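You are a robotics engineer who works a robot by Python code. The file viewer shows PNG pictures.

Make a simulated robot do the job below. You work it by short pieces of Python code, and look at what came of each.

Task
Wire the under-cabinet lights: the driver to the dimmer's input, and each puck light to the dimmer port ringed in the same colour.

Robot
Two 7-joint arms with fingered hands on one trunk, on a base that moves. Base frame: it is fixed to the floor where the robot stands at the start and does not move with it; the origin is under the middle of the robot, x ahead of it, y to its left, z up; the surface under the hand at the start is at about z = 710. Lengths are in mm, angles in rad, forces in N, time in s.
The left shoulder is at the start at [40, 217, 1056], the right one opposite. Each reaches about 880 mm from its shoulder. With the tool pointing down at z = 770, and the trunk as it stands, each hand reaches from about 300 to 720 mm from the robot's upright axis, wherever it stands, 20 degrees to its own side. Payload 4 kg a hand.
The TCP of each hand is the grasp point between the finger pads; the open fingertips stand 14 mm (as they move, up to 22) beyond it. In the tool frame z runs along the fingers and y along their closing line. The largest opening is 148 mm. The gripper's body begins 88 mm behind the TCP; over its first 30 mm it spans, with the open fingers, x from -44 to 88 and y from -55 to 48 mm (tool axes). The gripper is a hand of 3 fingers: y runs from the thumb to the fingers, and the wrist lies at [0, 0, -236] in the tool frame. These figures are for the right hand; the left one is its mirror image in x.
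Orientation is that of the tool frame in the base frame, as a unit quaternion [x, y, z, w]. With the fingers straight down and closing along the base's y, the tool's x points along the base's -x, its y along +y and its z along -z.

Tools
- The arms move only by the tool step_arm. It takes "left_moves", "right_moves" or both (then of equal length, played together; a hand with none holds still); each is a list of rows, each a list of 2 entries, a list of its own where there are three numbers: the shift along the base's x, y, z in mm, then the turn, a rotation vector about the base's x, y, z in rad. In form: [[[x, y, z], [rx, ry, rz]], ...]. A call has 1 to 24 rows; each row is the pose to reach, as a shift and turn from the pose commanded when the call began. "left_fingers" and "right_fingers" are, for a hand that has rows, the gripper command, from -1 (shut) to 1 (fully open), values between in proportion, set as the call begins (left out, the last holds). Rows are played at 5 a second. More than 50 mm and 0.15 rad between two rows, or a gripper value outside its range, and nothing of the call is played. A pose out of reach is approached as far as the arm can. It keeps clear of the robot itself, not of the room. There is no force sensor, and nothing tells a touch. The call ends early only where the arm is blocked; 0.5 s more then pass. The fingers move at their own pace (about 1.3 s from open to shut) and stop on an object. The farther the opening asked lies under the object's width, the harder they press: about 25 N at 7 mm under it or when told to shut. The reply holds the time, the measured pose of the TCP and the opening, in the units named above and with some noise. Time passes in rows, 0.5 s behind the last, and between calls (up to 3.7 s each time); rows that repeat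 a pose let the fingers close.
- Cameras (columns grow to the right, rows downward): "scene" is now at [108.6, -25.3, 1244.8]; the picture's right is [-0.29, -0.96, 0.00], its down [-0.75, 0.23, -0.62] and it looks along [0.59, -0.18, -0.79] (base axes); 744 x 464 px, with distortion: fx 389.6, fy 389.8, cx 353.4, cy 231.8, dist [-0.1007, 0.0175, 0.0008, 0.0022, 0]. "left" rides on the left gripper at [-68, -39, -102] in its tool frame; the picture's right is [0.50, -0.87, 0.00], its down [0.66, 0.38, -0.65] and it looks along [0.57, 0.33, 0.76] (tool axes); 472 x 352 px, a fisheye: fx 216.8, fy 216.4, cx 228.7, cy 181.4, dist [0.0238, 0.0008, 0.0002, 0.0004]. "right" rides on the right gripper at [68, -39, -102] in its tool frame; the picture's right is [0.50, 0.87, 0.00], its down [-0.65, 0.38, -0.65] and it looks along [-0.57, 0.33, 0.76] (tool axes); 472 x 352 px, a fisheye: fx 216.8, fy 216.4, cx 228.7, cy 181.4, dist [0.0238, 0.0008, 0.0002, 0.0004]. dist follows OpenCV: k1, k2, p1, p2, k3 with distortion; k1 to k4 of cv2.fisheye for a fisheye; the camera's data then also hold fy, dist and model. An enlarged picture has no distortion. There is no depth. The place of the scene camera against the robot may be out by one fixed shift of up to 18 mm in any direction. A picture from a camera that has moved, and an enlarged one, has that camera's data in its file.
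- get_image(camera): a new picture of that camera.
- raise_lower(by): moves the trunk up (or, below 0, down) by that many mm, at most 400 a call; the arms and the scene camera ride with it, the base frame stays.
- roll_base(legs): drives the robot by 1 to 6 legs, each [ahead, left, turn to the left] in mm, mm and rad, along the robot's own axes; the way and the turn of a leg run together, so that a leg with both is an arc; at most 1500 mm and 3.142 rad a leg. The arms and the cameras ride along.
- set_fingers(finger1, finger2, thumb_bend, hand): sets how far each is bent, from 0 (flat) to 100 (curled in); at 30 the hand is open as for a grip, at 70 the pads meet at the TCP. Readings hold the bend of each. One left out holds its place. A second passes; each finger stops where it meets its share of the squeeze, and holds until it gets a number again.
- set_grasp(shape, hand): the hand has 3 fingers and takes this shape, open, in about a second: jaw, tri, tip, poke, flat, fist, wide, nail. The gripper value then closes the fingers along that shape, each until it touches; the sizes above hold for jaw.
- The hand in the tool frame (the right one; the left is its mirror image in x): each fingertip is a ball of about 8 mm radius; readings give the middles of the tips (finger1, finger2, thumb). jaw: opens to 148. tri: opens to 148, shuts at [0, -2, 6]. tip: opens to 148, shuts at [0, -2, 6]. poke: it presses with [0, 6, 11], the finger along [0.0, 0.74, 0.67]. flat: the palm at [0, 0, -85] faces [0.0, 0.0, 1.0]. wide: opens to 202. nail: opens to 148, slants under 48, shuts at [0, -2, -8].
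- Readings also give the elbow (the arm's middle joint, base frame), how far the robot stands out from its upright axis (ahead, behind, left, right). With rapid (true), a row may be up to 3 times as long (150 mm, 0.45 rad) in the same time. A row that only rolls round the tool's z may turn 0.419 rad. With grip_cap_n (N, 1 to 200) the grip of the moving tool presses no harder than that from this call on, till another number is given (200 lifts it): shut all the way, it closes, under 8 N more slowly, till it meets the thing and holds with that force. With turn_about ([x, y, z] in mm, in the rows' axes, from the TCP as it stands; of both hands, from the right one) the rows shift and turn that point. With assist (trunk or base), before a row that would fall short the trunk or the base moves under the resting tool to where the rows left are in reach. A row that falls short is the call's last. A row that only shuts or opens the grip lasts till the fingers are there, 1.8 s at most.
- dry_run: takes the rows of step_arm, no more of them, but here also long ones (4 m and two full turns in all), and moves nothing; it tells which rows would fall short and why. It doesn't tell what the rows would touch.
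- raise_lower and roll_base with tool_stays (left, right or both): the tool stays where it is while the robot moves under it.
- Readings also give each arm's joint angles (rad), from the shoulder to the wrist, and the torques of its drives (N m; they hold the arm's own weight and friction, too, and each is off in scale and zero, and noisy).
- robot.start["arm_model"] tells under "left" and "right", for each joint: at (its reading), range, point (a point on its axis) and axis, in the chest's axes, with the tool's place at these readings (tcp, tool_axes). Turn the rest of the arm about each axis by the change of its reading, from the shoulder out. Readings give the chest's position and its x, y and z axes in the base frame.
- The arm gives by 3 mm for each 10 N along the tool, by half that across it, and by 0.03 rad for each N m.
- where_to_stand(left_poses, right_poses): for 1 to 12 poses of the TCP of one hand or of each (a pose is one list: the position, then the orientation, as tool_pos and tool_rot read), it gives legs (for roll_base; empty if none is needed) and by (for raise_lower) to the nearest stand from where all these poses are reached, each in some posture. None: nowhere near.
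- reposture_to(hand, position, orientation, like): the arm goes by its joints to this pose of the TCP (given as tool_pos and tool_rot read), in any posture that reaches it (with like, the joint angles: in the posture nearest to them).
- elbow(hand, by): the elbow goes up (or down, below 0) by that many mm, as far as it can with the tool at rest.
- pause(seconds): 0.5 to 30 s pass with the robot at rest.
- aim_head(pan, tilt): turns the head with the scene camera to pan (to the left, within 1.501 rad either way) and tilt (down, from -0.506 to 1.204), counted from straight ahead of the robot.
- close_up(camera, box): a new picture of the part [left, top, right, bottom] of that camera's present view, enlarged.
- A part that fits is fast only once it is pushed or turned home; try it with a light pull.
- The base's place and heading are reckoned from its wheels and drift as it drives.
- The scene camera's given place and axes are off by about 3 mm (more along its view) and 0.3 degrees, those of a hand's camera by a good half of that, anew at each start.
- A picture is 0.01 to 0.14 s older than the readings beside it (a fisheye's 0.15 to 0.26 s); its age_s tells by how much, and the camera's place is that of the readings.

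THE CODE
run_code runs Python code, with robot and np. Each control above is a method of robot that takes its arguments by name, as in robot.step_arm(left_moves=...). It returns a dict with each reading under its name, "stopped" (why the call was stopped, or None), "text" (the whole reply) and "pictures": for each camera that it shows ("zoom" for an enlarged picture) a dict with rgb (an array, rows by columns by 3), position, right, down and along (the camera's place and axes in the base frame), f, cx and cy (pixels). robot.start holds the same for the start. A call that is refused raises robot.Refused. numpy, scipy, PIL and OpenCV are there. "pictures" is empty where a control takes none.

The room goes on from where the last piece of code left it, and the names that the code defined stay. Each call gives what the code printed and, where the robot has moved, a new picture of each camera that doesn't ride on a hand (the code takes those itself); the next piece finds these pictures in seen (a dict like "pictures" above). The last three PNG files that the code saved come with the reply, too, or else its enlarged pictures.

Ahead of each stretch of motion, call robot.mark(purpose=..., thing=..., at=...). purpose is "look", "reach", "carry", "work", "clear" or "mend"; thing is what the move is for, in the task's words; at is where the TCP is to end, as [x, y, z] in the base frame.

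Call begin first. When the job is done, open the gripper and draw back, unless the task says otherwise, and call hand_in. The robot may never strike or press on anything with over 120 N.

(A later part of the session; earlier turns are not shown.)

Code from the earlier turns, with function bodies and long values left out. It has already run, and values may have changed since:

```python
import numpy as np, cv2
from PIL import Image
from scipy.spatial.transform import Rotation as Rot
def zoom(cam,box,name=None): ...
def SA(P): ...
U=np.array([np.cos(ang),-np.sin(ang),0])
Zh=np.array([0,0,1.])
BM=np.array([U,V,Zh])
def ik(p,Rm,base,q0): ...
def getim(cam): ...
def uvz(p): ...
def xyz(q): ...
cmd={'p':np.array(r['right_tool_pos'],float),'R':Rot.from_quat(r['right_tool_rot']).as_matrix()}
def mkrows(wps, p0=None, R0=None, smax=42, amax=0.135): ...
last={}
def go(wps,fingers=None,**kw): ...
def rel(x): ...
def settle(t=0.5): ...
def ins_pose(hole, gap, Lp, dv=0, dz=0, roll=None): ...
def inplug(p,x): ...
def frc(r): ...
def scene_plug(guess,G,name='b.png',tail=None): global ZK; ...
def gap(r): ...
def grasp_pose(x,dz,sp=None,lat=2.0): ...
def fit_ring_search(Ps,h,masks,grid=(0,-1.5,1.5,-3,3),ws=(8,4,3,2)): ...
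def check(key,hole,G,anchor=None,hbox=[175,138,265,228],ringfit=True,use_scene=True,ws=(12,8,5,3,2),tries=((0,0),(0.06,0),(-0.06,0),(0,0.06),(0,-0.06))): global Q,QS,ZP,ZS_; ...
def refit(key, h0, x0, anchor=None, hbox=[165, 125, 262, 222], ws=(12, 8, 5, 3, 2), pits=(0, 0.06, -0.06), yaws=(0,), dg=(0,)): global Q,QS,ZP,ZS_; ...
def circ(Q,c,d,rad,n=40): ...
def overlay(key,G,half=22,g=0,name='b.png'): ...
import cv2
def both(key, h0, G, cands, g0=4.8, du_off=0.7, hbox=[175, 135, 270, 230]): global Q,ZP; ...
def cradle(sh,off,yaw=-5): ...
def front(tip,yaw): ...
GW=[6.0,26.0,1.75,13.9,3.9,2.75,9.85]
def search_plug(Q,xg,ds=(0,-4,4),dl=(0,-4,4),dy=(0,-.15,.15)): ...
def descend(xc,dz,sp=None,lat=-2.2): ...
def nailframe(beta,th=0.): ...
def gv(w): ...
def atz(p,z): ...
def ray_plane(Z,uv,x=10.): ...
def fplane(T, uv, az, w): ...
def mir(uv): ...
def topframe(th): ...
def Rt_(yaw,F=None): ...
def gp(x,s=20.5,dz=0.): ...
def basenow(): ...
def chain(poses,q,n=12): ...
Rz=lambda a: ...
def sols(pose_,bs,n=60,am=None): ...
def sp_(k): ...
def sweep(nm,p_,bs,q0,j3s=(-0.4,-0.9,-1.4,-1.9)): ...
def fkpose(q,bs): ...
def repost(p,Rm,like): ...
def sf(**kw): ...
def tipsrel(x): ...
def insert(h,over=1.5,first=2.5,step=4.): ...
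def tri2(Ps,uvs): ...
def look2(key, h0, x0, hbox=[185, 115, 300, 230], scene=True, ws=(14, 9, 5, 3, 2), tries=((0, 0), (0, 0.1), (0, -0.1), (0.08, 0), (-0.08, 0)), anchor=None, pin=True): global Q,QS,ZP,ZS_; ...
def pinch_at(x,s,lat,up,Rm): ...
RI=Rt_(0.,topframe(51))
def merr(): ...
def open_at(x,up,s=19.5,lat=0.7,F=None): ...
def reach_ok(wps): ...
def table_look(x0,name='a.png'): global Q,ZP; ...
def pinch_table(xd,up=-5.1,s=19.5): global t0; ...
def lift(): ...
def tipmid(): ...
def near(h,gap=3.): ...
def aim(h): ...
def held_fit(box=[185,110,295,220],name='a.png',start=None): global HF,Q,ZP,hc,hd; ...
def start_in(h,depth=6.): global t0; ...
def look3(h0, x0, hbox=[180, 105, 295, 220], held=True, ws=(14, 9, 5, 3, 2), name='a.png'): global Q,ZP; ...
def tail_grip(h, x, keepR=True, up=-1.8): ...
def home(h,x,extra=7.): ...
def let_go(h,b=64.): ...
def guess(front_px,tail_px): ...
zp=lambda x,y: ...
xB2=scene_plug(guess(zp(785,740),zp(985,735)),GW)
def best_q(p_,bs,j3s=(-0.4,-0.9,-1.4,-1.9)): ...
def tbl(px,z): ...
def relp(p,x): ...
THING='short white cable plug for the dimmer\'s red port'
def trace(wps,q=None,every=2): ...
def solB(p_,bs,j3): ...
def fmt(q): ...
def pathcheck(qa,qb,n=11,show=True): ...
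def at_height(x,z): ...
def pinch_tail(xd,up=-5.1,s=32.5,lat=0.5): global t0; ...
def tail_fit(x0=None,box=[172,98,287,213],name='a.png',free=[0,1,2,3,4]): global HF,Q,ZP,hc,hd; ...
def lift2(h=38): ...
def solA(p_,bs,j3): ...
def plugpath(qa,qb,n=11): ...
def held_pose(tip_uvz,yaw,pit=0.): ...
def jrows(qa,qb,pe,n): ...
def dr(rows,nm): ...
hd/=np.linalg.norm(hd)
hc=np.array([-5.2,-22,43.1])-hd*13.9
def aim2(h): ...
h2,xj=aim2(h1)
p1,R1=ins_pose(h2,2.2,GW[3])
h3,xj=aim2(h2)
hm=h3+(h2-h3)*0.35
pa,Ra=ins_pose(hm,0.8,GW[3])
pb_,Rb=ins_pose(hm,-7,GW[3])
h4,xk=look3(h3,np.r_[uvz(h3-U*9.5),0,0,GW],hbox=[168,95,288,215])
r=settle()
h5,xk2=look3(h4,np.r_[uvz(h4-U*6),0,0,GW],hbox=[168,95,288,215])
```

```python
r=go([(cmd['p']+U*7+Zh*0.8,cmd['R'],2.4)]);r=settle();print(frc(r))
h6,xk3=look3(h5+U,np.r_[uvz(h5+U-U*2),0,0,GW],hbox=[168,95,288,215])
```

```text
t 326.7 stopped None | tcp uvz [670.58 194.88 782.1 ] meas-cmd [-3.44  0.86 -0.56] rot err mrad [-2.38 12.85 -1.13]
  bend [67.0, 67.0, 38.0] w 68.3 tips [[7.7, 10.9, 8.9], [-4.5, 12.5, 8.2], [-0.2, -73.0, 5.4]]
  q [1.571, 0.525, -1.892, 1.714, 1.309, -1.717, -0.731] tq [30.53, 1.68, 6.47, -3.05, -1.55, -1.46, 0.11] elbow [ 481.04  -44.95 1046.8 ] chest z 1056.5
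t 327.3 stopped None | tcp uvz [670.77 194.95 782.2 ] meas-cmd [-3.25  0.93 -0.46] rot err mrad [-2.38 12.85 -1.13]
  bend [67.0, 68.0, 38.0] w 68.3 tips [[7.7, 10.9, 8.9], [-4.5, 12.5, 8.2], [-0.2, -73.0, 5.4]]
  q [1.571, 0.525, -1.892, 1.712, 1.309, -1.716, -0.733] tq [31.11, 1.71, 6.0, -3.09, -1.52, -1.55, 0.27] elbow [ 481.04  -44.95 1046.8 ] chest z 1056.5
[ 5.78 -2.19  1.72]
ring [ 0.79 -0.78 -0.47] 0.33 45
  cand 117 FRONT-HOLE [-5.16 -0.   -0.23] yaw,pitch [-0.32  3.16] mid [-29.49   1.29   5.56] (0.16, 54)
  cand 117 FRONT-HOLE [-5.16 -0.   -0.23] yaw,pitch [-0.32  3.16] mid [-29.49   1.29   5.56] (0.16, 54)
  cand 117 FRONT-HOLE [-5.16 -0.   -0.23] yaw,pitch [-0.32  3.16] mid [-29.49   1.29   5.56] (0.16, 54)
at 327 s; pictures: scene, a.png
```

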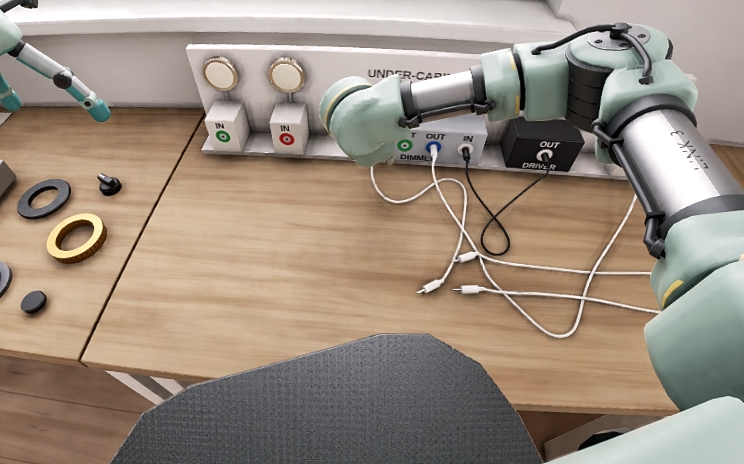

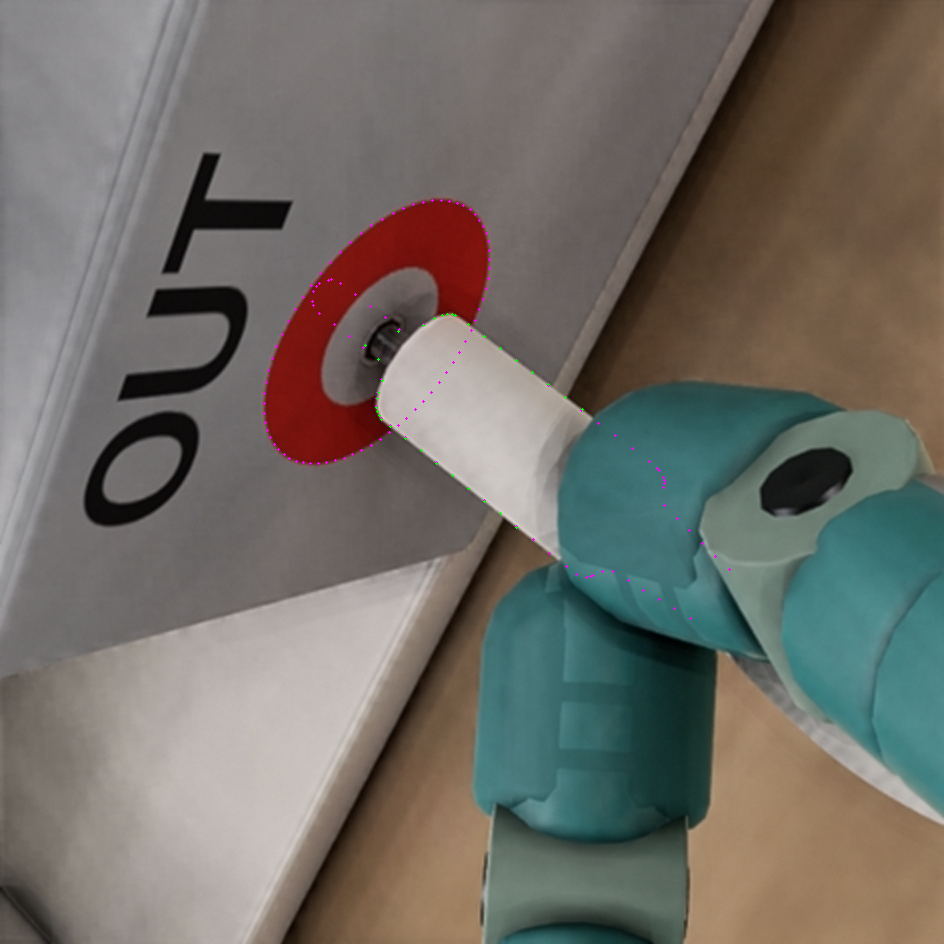

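```python
def tail_grip(h,x,up=-1.6,s=32.,Rm=None):
    Rm=RI if Rm is None else Rm
    e0=merr();r=sf(finger1=63,finger2=63);sh=e0-merr()
    h1_,x1=look3(h+sh,np.r_[uvz(xyz(x[:3])+sh),x[3:]],hbox=[172,100,292,220],held=False,name='b.png')
    pr_=pinch_at(x1,s,1.1,up,Rm)+merr()*0.5;print('move',(pr_-cmd['p'])@BM.T)
    r=go([(pr_,Rm,8)],amax=0.08)
    r=sf(finger1=72,finger2=72)
    return look3(h1_,x1,hbox=[168,98,283,213])
h7,xt=tail_grip(h6,xk3)
```

```text
t 328.7 stopped None | tcp uvz [674.56 193.02 780.9 ] meas-cmd [ 0.53 -1.   -1.76] rot err mrad [-3.45  4.23 -2.94]
  bend [63.0, 63.0, 38.0] w 69.9 tips [[16.8, 10.2, 5.9], [-18.3, 10.5, 6.5], [-0.2, -73.0, 5.4]]
  q [1.569, 0.529, -1.892, 1.71, 1.295, -1.714, -0.733] tq [28.12, -0.18, 5.8, -0.29, -0.38, -0.48, 0.19] elbow [ 480.88  -49.65 1048.9 ] chest z 1056.3
ring [-1.09 -0.57 -1.04] 0.09 57
  cand 148 FRONT-HOLE [-5.3  -0.15  0.03] yaw,pitch [0.16 1.68] mid [-24.81   2.72   6.77] (0.16, 68)
  cand 148 FRONT-HOLE [-5.29 -0.14  0.02] yaw,pitch [0.14 1.71] mid [-24.82   2.71   6.79] (0.16, 68)
  cand 147 FRONT-HOLE [-5.3  -0.14  0.03] yaw,pitch [0.16 1.73] mid [-24.81   2.71   6.79] (0.15, 66)
move [-13.1   -0.93 -13.56]
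t 330.1 stopped None | tcp uvz [660.09 193.37 769.2 ] meas-cmd [-0.83  0.28  0.1 ] rot err mrad [-3.44  4.02 -0.27]
  bend [63.0, 63.0, 38.0] w 70.7 tips [[17.6, 10.9, 6.6], [-17.7, 10.1, 5.8], [-0.2, -73.0, 5.4]]
  q [1.51, 0.576, -1.944, 1.857, 1.033, -1.724, -0.675] tq [25.92, -0.11, 6.42, 0.26, -0.41, -0.65, 0.25] elbow [ 477.2   -68.46 1025.8 ] chest z 1056.3
t 331.4 stopped None | tcp uvz [659.44 192.57 767.7 ] meas-cmd [-1.48 -0.51 -1.4 ] rot err mrad [-3.14  6.    1.7 ]
  bend [70.0, 70.0, 38.0] w 61.1 tips [[7.7, 2.6, 6.1], [-7.9, 2.9, 5.2], [-0.2, -73.0, 5.4]]
  q [1.51, 0.576, -1.944, 1.861, 1.037, -1.726, -0.674] tq [28.75, 0.2, 6.57, -1.31, -0.94, -1.2, 0.12] elbow [ 478.95  -67.44 1026.7 ] chest z 1056.6
ring [ 2.67 -0.58  0.12] 0.15 60
  cand 112 FRONT-HOLE [-5.26 -0.31  0.79] yaw,pitch [ 0.19 -1.05] mid [-34.87   1.47  -3.15] (0.26, 63)
  cand 112 FRONT-HOLE [-5.25 -0.31  0.79] yaw,pitch [ 0.19 -1.06] mid [-34.88   1.47  -3.15] (0.26, 63)
  cand 112 FRONT-HOLE [-5.26 -0.31  0.79] yaw,pitch [ 0.19 -1.05] mid [-34.87   1.47  -3.15] (0.26, 63)
at 332 s; pictures: scene, b.png, a.png
```

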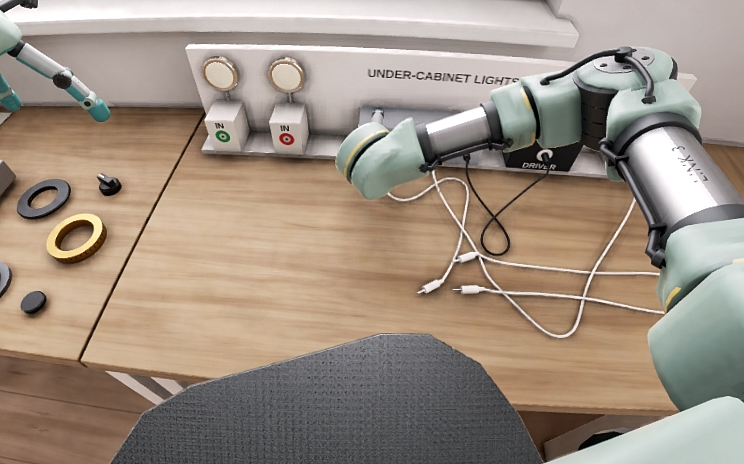

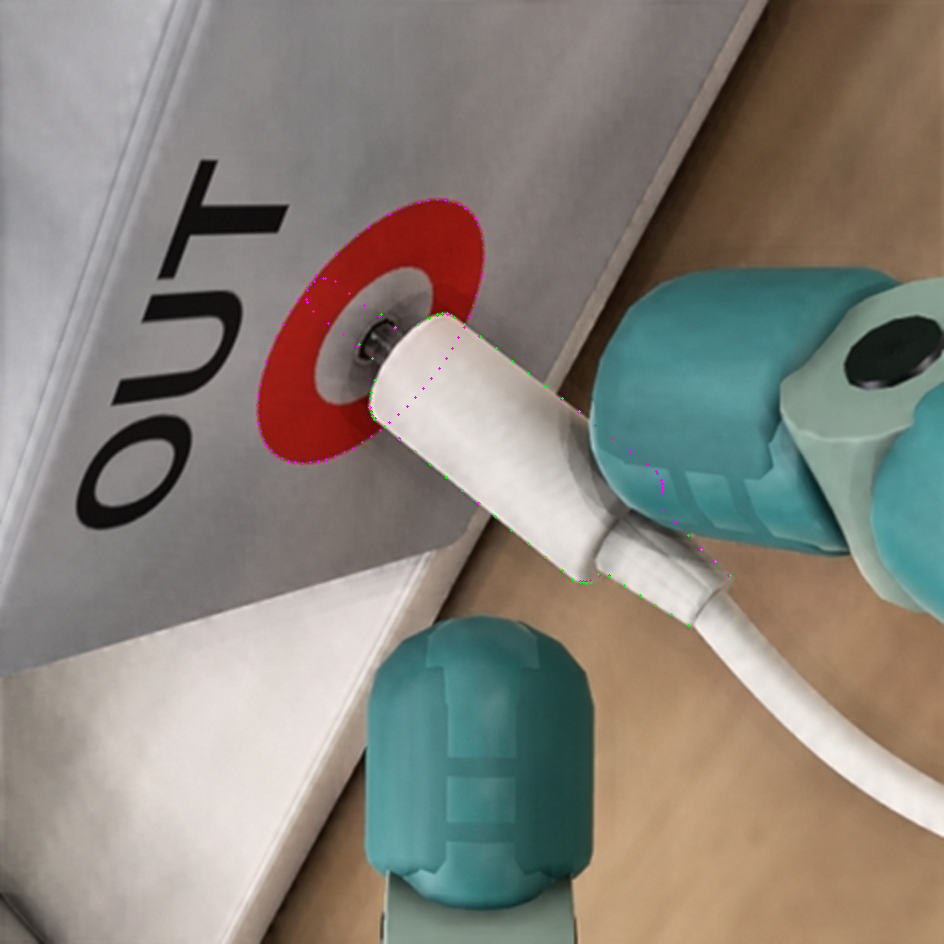

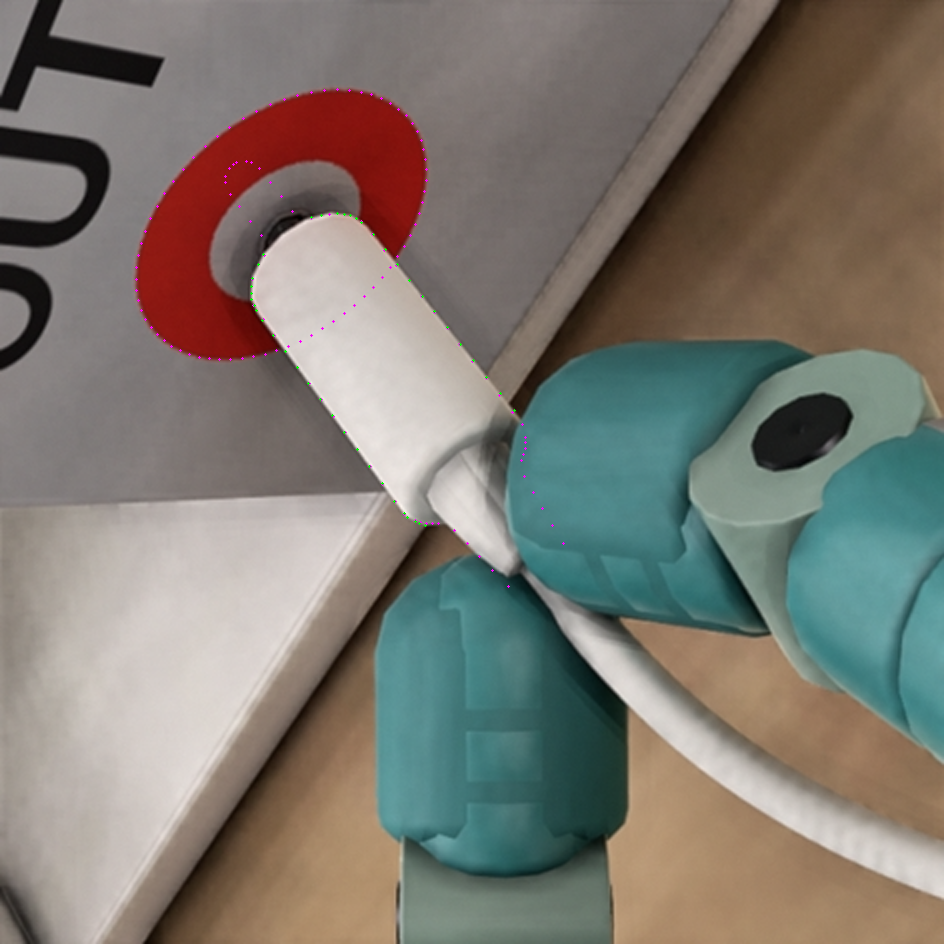

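```python
h8,xu=home(h7,xt,extra=7.5)
```

```text
push [12.76  0.43 -0.4 ]
t 333.1 stopped None | tcp uvz [667.31 193.9  766.6 ] meas-cmd [-6.37  0.38 -2.1 ] rot err mrad [-6.02 14.49  4.  ]
  bend [70.0, 70.0, 38.0] w 61.1 tips [[7.7, 3.1, 3.8], [-8.0, 3.8, 4.8], [-0.2, -73.0, 5.4]]
  q [1.527, 0.569, -1.96, 1.824, 1.037, -1.672, -0.707] tq [33.45, 1.85, 7.21, -4.52, -2.04, -2.18, 0.24] elbow [ 476.76  -64.65 1029.2 ] chest z 1054.1
t 333.6 stopped None | tcp uvz [667.37 194.03 766.7 ] meas-cmd [-6.31  0.51 -2.  ] rot err mrad [-6.02 14.49  4.  ]
  bend [70.0, 70.0, 38.0] w 61.2 tips [[7.7, 3.1, 3.8], [-8.0, 3.8, 4.8], [-0.2, -73.0, 5.4]]
  q [1.527, 0.569, -1.96, 1.824, 1.037, -1.672, -0.707] tq [33.3, 1.79, 7.38, -3.5, -1.97, -2.23, 0.12] elbow [ 476.76  -64.65 1029.2 ] chest z 1054.1
F [ 6.1  -2.84  5.91]
ring [ 1.97 -0.3   2.05] 0.31 44
  cand 115 FRONT-HOLE [0.19 0.05 0.21] yaw,pitch [-0.38 -0.04] mid [-33.59   1.55  -4.1 ] (0.22, 60)
  cand 113 FRONT-HOLE [0.19 0.05 0.21] yaw,pitch [-0.35 -0.07] mid [-33.59   1.56  -4.12] (0.23, 60)
  cand 111 FRONT-HOLE [0.16 0.03 0.25] yaw,pitch [-0.39 -0.01] mid [-33.56   1.56  -4.12] (0.23, 59)
at 334 s; pictures: scene, a.png
```

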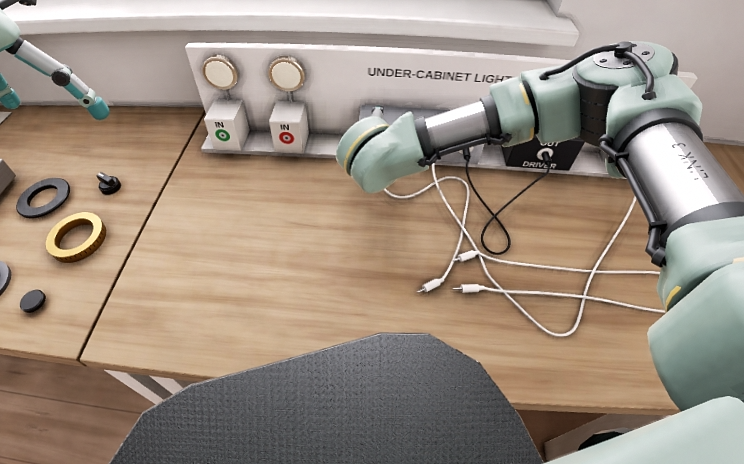

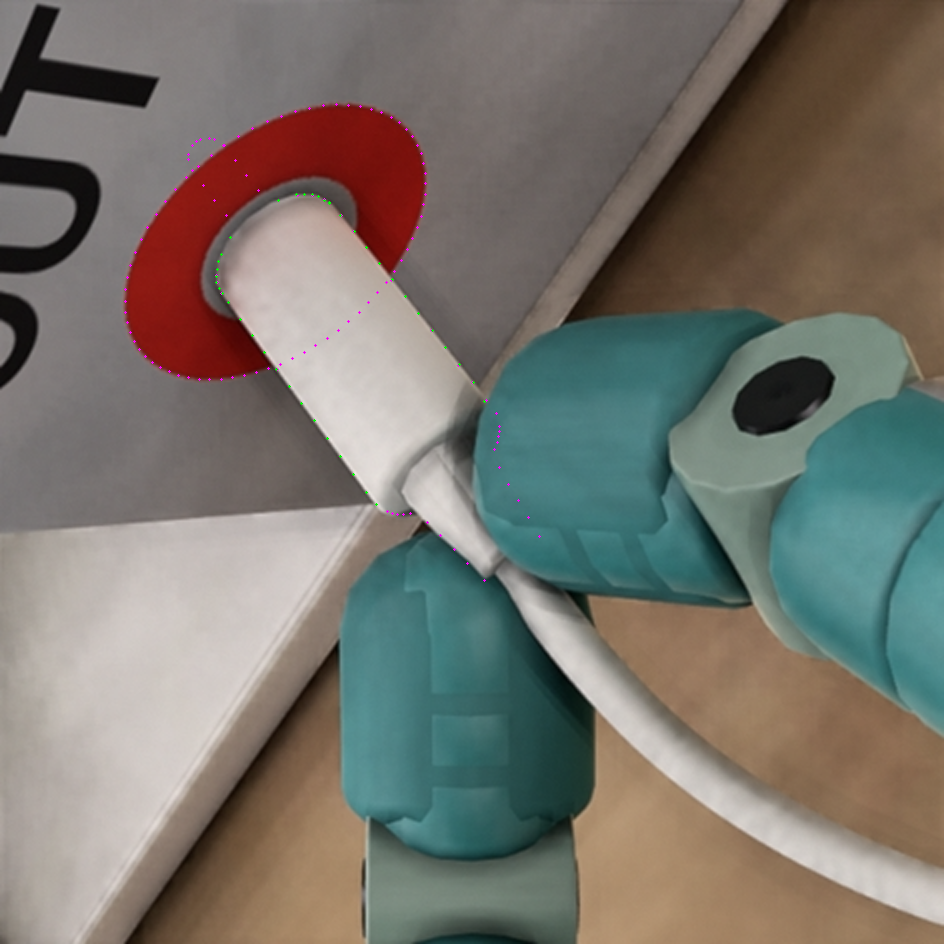

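```python
h9,xv=let_go(h8)
Z=zoom('scene',[370,165,570,310]);Image.fromarray(cv2.resize(Z['rgb'],None,fx=2,fy=2,interpolation=cv2.INTER_CUBIC)).save('b.png');print(Z['rgb'].shape)
S=getim('scene');Sa=SA(S)
xA2=scene_plug(guess((425,290),(442,282)),GW,name='c.png');xB2=scene_plug(xB2[:4],GW,name='c.png');xB1=scene_plug(guess((460,259),(478,254)),GW,name='c.png')
```

```text
t 334.8 stopped None | tcp uvz [674.59 192.39 768.  ] meas-cmd [ 0.91 -1.12 -0.7 ] rot err mrad [-2.43  5.52  0.21]
  bend [64.0, 64.0, 38.0] w 69.4 tips [[17.0, 8.1, 5.1], [-16.8, 10.7, 6.0], [-0.2, -73.0, 5.4]]
  q [1.529, 0.571, -1.958, 1.813, 1.026, -1.667, -0.714] tq [26.5, 0.26, 5.81, -0.28, -0.35, -0.49, 0.17] elbow [ 479.88  -65.99 1027.9 ] chest z 1054.4
ring [ 0.8  -0.9  -1.13] 0.09 57
  cand 148 FRONT-HOLE [-0.27 -0.28  0.67] yaw,pitch [-0.68  0.48] mid [-29.54   0.77  -7.27] (0.2, 74)
  cand 148 FRONT-HOLE [-0.27 -0.28  0.67] yaw,pitch [-0.68  0.48] mid [-29.54   0.77  -7.27] (0.2, 74)
  cand 148 FRONT-HOLE [-0.27 -0.28  0.67] yaw,pitch [-0.68  0.48] mid [-29.54   0.77  -7.27] (0.2, 74)
(462, 744, 3)
scene plug [415.33 103.9  720.2    2.15] (0.15, 81)
scene plug [419.88  45.97 720.2    1.69] (0.31, 86)
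scene plug [477.16  44.13 720.2    2.02] (0.21, 80)
at 335 s; pictures: scene, a.png, b.png, c.png
```

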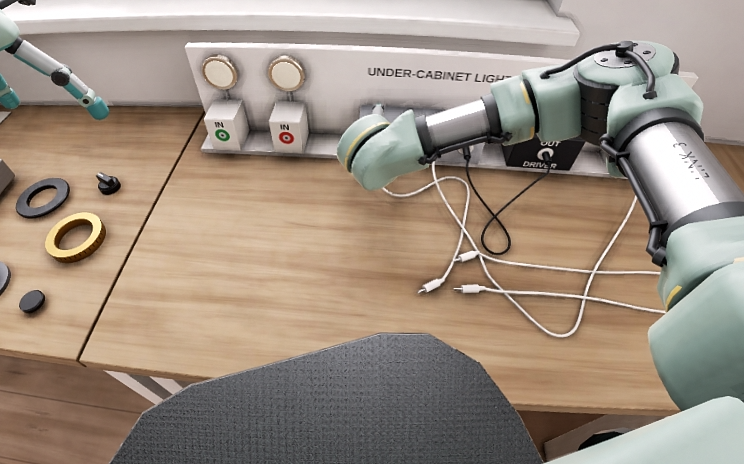

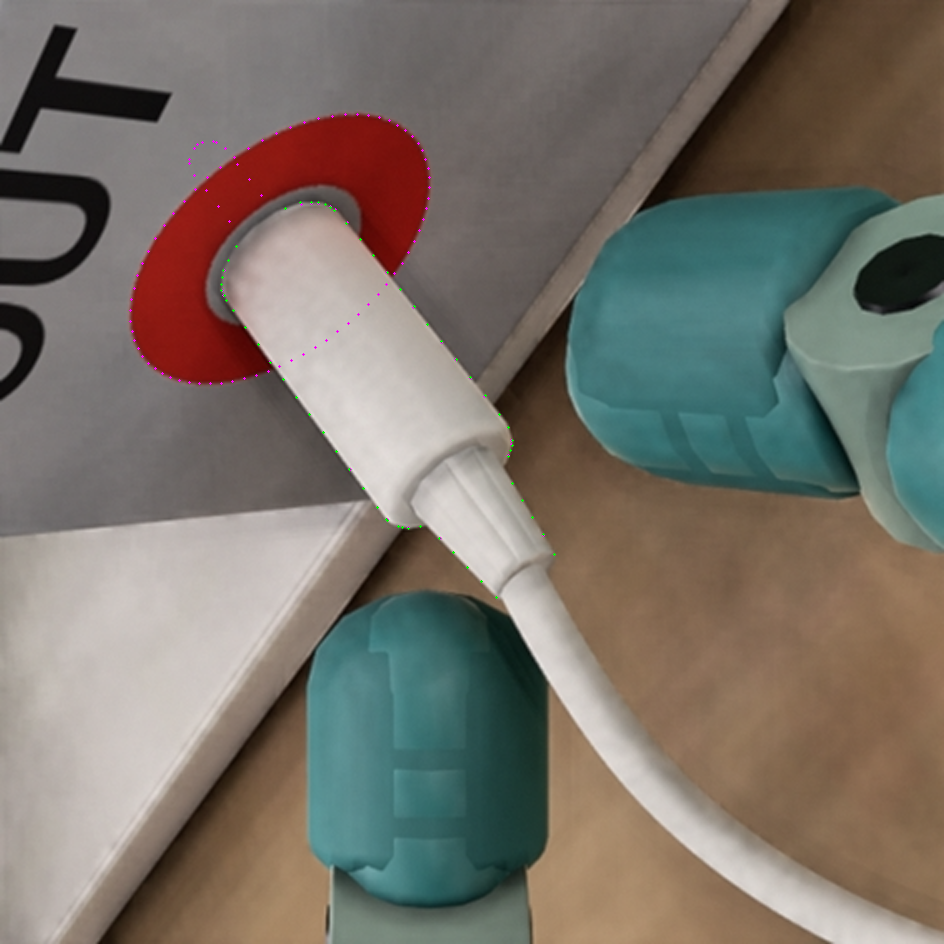

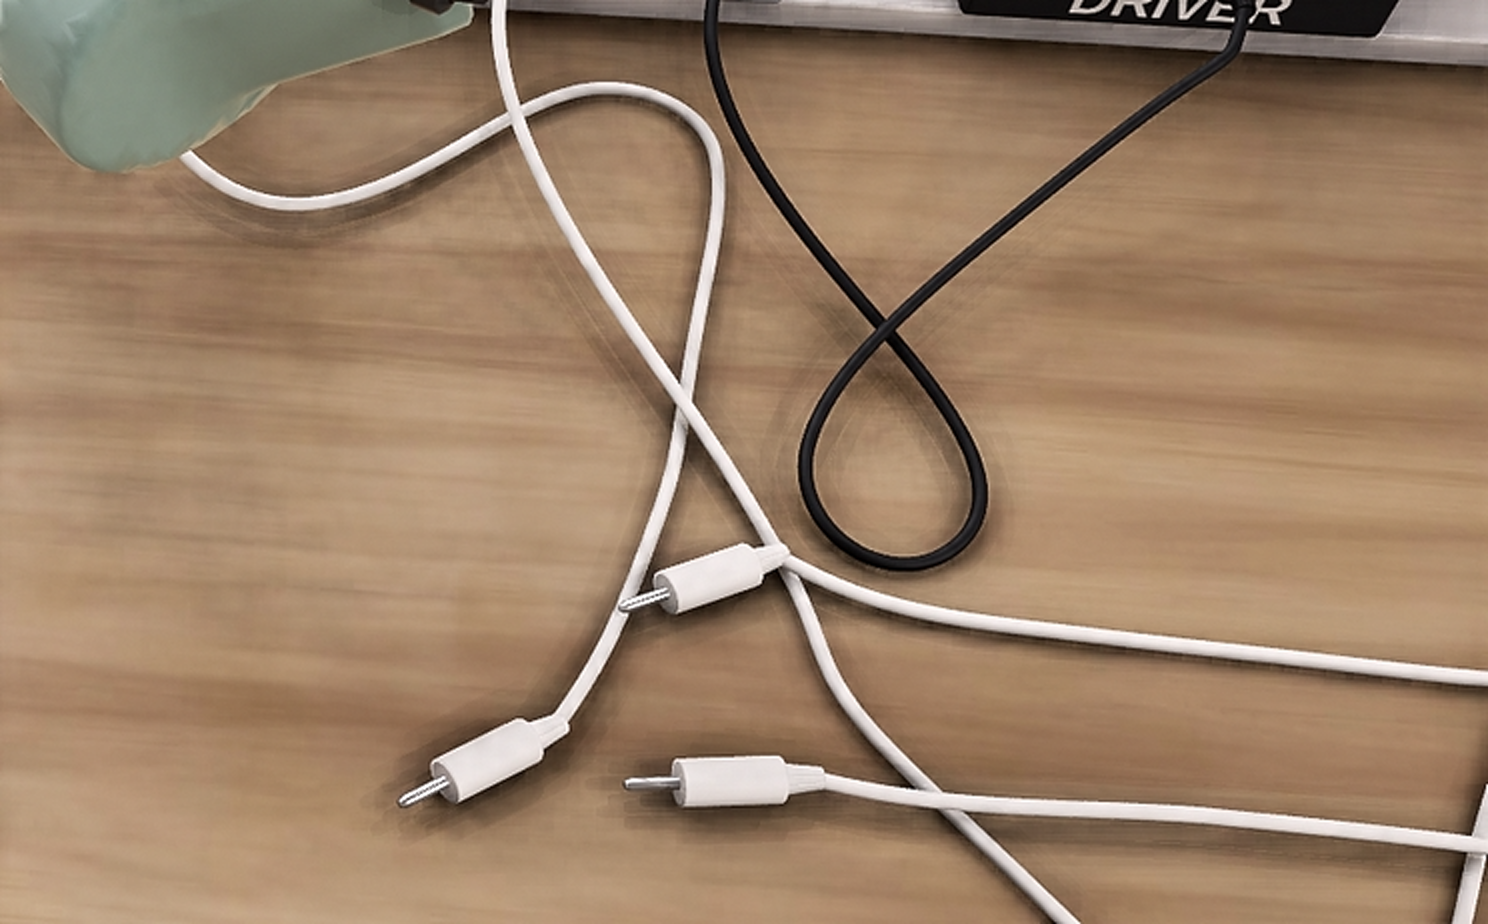

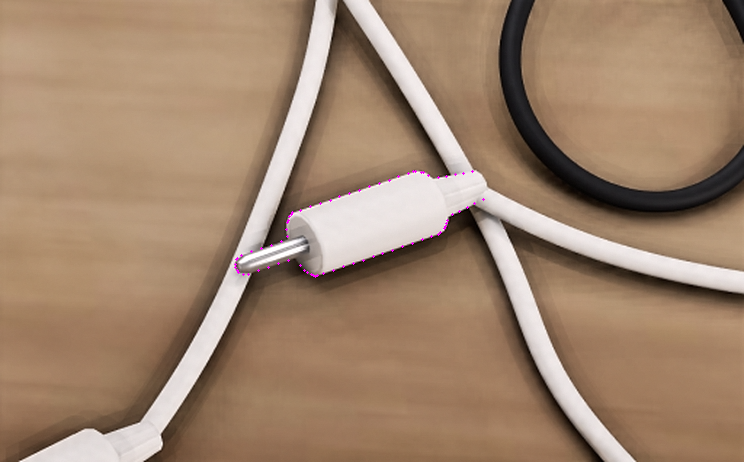

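```python
from scipy.special import comb
def jbez(Qc,pe,nmax=24,vmax=47,wmax=0.146,ease=True):
    # rows along a Bezier curve in joint space, from the commanded pose to pe
    bs=basenow();Qc=np.array(Qc);m=len(Qc)-1;t=np.linspace(0,1,241)
    qs=np.stack([comb(m,i)*t**i*(1-t)**(m-i) for i in range(m+1)],1)@Qc;PR=[fkpose(q,bs) for q in qs]
    ea,eb=cmd['p']-PR[0][0],pe[0]-PR[-1][0];ra,rb=Rot.from_matrix(cmd['R']@PR[0][1].T).as_rotvec(),Rot.from_matrix(pe[1]@PR[-1][1].T).as_rotvec()
    PR=[(p+ea*(1-k)+eb*k,Rot.from_rotvec(ra*(1-k)+rb*k).as_matrix()@Rm) for (p,Rm),k in zip(PR,t)]
    ds=[np.hypot(np.linalg.norm(b[0]-a[0])/vmax*.8,np.linalg.norm(Rot.from_matrix(b[1]@a[1].T).as_rotvec())/wmax) for a,b in zip(PR,PR[1:])]
    L=np.r_[0,np.cumsum(ds)]
    for n in range(4,60):
        v=np.minimum(np.minimum(np.arange(n)+.6,n-np.arange(n)-.4),2.0);s_=np.cumsum(v)/v.sum()
        idx=[int(np.argmin(abs(L-k*L[-1]))) for k in s_];w=[(PR[i][0],PR[i][1],49.5) for i in idx]
        if len(mkrows(w,amax=.149))==n: return w
def showrows(w,plug=False):
    tp=np.array(last['right_fingertips'])
    for p,Rm,*_ in w: print('  ',[uvz(p+Rm@k).round().astype(int).tolist() for k in tp],uvz(p+Rm@(hc+hd*13.9)).round() if plug else '')
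F38=topframe(38);PINO=np.array([0,9.6,6.0])
THING='short white cable plug for the red puck light'
xg=xA2.copy();xg[:3]+=[2.5,-2,-1.5]
ph,Rg=open_at(xg,11,s=18.5,F=F38)
bs=basenow();q0=np.array(last['right_joint angles'])
q1,e=ik(cmd['p']+Zh*75-U*45,cmd['R'],bs,q0);qb=solB((ph,Rg),bs,-2.1);q2=solB((ph+Zh*55,Rg),bs,-2.1);print(q0,q1,q2,qb)
w=jbez([q0,q1,q1,q2,qb],(ph,Rg));print(len(w));showrows(w)
dr(mkrows(w,amax=.149)[:24],'swing')
```

```text
[ 1.53  0.57 -1.96  1.81  1.03 -1.67 -0.71] [ 1.69  0.58 -1.96  2.03  1.26 -1.87 -0.57] [ 1.78  1.19 -2.1   2.04 -1.27  1.07 -1.54] [ 1.62  1.15 -2.1   1.98 -1.28  0.96 -1.58]
22
   [[664, 178, 773], [664, 212, 771], [716, 195, 836]] 
   [[652, 187, 804], [650, 221, 804], [703, 202, 868]] 
   [[655, 203, 820], [650, 237, 823], [702, 217, 887]] 
   [[658, 221, 834], [649, 253, 839], [702, 233, 903]] 
   [[658, 237, 847], [646, 268, 853], [699, 249, 918]] 
   [[655, 252, 860], [638, 281, 868], [691, 266, 934]] 
   [[647, 264, 872], [628, 291, 880], [679, 279, 947]] 
   [[637, 273, 881], [614, 297, 889], [663, 290, 958]] 
   [[622, 280, 888], [596, 300, 894], [643, 299, 966]] 
   [[607, 282, 891], [578, 299, 896], [621, 304, 970]] 
   [[589, 281, 891], [558, 295, 894], [596, 306, 970]] 
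   [[569, 277, 886], [537, 287, 888], [569, 305, 965]] 
   [[549, 268, 878], [516, 274, 878], [542, 299, 955]] 
   [[532, 258, 868], [498, 260, 866], [519, 291, 943]] 
   [[513, 242, 853], [480, 240, 849], [493, 277, 925]] 
   [[497, 223, 836], [464, 217, 831], [470, 261, 905]] 
   [[484, 205, 820], [452, 196, 816], [453, 244, 886]] 
   [[471, 179, 800], [439, 167, 795], [434, 220, 862]] 
   [[460, 154, 781], [430, 139, 776], [418, 196, 839]] 
   [[450, 125, 760], [421, 108, 757], [405, 169, 814]] 
   [[444, 103, 743], [416, 84, 740], [395, 147, 793]] 
   [[441, 96, 731], [414, 76, 729], [392, 140, 781]] 
swing 22 every row is in reach
at 335 s; pictures: scene
```

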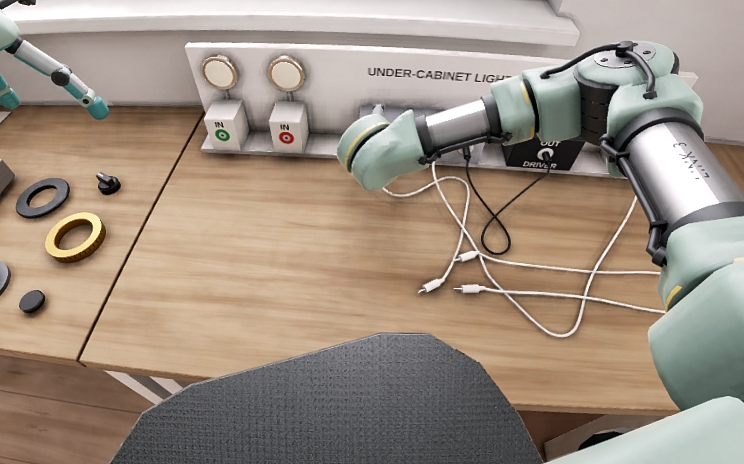

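```python
import inspect
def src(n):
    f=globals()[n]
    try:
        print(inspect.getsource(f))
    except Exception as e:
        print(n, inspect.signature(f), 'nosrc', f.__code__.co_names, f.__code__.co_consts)
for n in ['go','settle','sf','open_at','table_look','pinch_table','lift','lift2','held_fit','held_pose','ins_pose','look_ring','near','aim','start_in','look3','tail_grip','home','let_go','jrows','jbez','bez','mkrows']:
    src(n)
print(len(w), xg, THING)
```

```text
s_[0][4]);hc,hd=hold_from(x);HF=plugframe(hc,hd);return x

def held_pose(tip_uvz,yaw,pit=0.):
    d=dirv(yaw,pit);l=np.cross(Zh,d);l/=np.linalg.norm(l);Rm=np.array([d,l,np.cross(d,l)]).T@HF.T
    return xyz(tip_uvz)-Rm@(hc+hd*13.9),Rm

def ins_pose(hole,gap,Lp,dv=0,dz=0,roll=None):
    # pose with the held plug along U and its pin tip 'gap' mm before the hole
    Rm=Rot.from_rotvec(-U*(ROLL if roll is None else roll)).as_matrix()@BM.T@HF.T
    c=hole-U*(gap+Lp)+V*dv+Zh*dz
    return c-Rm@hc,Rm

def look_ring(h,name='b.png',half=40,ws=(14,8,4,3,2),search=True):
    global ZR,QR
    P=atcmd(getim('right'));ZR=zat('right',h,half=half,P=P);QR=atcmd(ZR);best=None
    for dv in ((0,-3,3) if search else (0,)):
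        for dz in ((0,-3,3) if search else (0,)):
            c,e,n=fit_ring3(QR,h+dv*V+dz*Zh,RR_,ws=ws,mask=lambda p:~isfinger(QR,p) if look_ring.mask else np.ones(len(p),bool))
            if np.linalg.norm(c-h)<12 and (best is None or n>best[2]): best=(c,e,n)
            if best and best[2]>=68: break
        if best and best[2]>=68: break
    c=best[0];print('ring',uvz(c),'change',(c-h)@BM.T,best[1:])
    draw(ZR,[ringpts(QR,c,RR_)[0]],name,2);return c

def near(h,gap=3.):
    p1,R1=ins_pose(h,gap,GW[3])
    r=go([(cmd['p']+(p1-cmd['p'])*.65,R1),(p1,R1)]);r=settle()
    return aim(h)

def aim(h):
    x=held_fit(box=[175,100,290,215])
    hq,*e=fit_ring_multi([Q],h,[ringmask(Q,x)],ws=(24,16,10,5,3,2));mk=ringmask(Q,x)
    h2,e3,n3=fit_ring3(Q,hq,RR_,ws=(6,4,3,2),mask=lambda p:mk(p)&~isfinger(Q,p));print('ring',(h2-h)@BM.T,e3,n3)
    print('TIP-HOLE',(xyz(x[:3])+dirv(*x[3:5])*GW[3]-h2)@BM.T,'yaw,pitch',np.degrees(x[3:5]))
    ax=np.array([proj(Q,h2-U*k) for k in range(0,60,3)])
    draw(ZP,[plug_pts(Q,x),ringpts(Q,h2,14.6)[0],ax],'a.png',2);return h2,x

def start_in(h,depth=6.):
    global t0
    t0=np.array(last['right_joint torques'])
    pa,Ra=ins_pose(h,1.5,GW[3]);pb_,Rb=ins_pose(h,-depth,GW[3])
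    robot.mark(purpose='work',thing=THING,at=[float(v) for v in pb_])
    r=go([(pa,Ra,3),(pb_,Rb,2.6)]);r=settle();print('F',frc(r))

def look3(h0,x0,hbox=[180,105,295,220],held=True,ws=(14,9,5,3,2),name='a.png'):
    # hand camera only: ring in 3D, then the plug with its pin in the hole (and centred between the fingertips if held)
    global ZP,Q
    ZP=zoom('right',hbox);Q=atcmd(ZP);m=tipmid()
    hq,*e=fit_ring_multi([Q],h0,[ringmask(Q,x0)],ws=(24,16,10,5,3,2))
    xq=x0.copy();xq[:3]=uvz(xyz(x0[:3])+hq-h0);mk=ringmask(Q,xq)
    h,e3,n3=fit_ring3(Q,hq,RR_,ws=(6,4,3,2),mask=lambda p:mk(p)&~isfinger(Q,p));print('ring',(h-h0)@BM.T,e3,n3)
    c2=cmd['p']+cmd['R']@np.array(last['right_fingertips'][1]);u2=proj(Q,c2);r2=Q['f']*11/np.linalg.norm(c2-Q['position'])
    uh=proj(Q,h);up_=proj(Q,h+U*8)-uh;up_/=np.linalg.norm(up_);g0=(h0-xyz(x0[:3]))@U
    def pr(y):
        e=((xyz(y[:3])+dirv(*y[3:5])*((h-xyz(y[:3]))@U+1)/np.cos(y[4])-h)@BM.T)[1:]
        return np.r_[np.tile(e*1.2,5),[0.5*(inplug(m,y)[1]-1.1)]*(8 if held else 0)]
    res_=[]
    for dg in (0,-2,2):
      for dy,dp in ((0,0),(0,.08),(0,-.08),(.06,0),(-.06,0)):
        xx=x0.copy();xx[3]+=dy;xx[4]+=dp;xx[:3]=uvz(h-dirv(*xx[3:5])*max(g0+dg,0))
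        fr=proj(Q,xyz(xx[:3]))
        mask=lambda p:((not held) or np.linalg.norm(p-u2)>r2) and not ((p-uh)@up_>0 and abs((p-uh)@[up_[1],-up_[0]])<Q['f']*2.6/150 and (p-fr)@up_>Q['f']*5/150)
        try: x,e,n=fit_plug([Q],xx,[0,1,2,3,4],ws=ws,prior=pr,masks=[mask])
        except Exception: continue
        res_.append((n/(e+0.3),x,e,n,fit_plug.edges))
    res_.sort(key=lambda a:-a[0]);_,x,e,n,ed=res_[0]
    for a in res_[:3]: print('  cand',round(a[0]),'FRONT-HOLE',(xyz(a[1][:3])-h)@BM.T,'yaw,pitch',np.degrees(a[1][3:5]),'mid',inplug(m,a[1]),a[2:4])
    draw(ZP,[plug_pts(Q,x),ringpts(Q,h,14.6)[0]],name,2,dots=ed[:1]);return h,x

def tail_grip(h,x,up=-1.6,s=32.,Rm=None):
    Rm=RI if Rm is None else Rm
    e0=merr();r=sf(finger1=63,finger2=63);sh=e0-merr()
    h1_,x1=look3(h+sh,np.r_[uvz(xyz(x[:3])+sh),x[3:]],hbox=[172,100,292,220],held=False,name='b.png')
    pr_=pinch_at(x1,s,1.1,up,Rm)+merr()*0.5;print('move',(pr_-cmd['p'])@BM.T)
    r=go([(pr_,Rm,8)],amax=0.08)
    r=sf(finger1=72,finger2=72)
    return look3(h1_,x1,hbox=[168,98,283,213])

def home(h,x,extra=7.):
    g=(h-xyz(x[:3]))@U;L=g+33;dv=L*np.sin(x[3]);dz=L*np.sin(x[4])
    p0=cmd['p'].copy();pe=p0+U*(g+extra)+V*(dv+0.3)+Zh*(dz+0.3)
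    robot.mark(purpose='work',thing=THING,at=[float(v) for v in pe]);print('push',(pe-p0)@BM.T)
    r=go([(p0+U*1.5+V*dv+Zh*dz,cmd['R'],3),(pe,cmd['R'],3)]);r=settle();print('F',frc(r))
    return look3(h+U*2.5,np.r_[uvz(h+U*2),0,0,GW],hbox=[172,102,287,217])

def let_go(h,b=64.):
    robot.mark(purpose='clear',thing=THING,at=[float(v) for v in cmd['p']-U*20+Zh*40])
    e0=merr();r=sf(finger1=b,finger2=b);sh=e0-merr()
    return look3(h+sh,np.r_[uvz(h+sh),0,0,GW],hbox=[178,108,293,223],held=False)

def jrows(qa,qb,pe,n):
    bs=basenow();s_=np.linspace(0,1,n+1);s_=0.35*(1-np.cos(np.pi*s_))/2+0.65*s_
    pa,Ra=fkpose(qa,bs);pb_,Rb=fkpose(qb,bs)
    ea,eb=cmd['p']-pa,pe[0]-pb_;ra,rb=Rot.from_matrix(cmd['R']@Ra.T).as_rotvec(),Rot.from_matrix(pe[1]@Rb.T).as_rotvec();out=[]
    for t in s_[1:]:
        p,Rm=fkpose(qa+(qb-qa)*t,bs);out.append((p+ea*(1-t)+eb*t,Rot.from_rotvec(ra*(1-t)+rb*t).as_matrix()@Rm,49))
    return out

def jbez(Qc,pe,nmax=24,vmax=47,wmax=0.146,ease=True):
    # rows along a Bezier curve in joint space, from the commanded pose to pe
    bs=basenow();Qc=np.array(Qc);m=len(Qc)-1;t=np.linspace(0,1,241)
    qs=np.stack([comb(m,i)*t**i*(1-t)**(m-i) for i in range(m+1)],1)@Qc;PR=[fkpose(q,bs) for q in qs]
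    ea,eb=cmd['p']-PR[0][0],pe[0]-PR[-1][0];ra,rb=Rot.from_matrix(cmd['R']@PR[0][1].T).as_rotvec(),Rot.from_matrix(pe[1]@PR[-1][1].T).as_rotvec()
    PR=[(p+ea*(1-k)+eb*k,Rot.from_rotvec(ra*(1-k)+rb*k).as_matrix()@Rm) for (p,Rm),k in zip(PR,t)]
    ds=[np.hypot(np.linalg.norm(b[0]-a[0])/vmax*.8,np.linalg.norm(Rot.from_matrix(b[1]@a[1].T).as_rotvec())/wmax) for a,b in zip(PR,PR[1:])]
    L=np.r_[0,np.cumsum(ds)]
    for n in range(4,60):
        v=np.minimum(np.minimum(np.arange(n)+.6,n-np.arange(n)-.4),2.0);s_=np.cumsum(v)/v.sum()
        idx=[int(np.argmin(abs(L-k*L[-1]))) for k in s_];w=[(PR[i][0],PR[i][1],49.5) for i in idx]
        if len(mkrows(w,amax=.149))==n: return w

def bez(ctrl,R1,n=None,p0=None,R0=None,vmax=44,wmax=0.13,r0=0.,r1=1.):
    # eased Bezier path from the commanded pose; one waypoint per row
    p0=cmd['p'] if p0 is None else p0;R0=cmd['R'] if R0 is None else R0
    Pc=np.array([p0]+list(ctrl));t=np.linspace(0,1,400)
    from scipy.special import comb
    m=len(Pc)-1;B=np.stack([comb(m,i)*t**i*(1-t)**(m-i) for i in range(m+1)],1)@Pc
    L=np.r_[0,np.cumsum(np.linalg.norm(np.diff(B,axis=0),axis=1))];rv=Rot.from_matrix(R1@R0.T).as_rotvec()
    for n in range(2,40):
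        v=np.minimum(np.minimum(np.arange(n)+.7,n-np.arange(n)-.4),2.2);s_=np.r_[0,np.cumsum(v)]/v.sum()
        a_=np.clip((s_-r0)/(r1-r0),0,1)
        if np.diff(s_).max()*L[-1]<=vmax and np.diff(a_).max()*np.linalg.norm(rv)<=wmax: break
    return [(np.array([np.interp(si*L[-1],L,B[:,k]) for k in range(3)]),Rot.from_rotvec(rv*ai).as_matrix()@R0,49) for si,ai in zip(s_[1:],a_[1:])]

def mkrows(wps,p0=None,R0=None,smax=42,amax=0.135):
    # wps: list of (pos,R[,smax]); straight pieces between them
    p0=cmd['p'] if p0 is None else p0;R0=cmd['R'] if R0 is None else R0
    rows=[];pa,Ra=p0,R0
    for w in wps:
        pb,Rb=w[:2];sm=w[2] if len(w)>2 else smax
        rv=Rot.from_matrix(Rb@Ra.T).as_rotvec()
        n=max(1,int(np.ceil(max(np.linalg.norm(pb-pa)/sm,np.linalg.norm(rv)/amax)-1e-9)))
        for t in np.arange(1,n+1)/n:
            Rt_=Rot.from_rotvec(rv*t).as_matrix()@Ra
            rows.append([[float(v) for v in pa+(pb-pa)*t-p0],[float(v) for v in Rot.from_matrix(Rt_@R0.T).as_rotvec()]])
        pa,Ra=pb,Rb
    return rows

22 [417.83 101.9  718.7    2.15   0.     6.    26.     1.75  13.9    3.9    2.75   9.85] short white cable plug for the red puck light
at 335 s; pictures: none, as the robot has not moved
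```

```python
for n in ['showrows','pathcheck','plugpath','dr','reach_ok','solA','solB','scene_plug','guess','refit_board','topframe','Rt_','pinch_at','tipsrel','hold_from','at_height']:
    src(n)
from PIL import Image
S=robot.get_image(camera='scene')['pictures']['scene']
Image.fromarray(S['rgb']).resize((1488,928),Image.LANCZOS).save('s.png')
```

```text
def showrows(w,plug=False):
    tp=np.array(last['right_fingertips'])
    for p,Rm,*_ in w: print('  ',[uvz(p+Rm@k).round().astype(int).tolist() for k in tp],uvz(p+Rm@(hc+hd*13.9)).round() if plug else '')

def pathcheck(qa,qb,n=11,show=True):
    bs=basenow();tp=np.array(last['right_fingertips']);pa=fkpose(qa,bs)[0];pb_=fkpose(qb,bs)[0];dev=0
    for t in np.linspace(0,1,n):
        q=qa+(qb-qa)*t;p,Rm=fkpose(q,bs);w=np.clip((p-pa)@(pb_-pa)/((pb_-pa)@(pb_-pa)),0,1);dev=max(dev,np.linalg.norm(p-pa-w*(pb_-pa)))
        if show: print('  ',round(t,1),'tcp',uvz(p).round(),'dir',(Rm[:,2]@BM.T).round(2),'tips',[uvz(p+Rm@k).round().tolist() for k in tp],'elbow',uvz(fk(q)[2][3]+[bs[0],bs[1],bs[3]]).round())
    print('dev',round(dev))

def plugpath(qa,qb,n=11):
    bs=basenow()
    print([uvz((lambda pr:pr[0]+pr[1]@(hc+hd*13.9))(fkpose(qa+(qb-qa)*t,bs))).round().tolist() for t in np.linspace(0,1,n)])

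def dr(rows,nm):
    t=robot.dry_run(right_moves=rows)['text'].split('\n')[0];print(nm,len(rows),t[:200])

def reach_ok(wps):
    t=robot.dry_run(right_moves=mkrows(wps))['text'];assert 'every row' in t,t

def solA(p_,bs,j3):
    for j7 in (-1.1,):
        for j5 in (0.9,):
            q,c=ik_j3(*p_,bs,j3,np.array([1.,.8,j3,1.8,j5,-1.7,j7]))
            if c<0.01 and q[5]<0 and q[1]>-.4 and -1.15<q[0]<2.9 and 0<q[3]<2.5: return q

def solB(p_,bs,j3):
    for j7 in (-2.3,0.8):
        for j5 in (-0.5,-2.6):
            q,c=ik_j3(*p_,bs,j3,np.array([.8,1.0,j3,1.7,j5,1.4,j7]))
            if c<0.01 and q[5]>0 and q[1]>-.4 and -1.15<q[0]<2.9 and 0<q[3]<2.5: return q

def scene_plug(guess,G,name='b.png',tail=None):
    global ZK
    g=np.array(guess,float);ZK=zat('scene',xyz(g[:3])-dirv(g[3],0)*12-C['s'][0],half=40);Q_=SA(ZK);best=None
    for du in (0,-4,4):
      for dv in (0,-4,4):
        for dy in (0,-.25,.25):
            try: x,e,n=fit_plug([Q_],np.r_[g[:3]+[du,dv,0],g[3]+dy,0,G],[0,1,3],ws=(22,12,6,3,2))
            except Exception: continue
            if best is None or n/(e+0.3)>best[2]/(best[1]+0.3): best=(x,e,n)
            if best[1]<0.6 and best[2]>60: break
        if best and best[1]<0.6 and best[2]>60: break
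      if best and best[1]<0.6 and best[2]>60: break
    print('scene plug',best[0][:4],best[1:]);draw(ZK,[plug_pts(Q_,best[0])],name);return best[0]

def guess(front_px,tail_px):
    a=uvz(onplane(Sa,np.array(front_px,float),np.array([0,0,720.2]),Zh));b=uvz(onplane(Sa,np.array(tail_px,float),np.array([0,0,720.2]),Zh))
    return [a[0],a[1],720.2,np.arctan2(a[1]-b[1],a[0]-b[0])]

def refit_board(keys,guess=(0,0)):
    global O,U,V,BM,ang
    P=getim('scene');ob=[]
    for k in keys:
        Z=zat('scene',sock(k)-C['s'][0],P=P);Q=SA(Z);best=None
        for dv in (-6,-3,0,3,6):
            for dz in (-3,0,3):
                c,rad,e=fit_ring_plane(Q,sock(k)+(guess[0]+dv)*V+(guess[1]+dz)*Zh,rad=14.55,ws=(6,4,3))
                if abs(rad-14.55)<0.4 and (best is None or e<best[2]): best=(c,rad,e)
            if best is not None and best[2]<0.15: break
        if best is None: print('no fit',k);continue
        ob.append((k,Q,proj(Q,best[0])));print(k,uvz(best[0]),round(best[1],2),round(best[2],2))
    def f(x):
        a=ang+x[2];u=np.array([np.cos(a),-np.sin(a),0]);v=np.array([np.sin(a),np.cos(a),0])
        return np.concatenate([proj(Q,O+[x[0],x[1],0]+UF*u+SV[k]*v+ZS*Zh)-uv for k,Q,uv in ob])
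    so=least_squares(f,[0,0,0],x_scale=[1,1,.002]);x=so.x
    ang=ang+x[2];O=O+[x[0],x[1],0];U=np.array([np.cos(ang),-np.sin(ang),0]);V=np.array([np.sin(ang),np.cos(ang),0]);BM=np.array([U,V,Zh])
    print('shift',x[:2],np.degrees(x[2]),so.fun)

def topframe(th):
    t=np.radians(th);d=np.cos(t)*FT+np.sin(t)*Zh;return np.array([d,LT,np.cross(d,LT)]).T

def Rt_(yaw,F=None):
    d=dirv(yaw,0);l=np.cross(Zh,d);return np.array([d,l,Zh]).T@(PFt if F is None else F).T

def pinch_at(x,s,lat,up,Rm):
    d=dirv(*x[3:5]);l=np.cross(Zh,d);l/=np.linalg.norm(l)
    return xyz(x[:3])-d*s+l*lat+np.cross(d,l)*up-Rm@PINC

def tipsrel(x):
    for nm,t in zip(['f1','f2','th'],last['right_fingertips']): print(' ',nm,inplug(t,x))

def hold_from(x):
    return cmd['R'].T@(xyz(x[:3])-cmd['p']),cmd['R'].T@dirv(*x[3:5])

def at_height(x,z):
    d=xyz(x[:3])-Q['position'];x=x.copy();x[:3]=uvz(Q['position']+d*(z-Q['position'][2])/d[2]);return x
at 335 s; pictures: s.png
```

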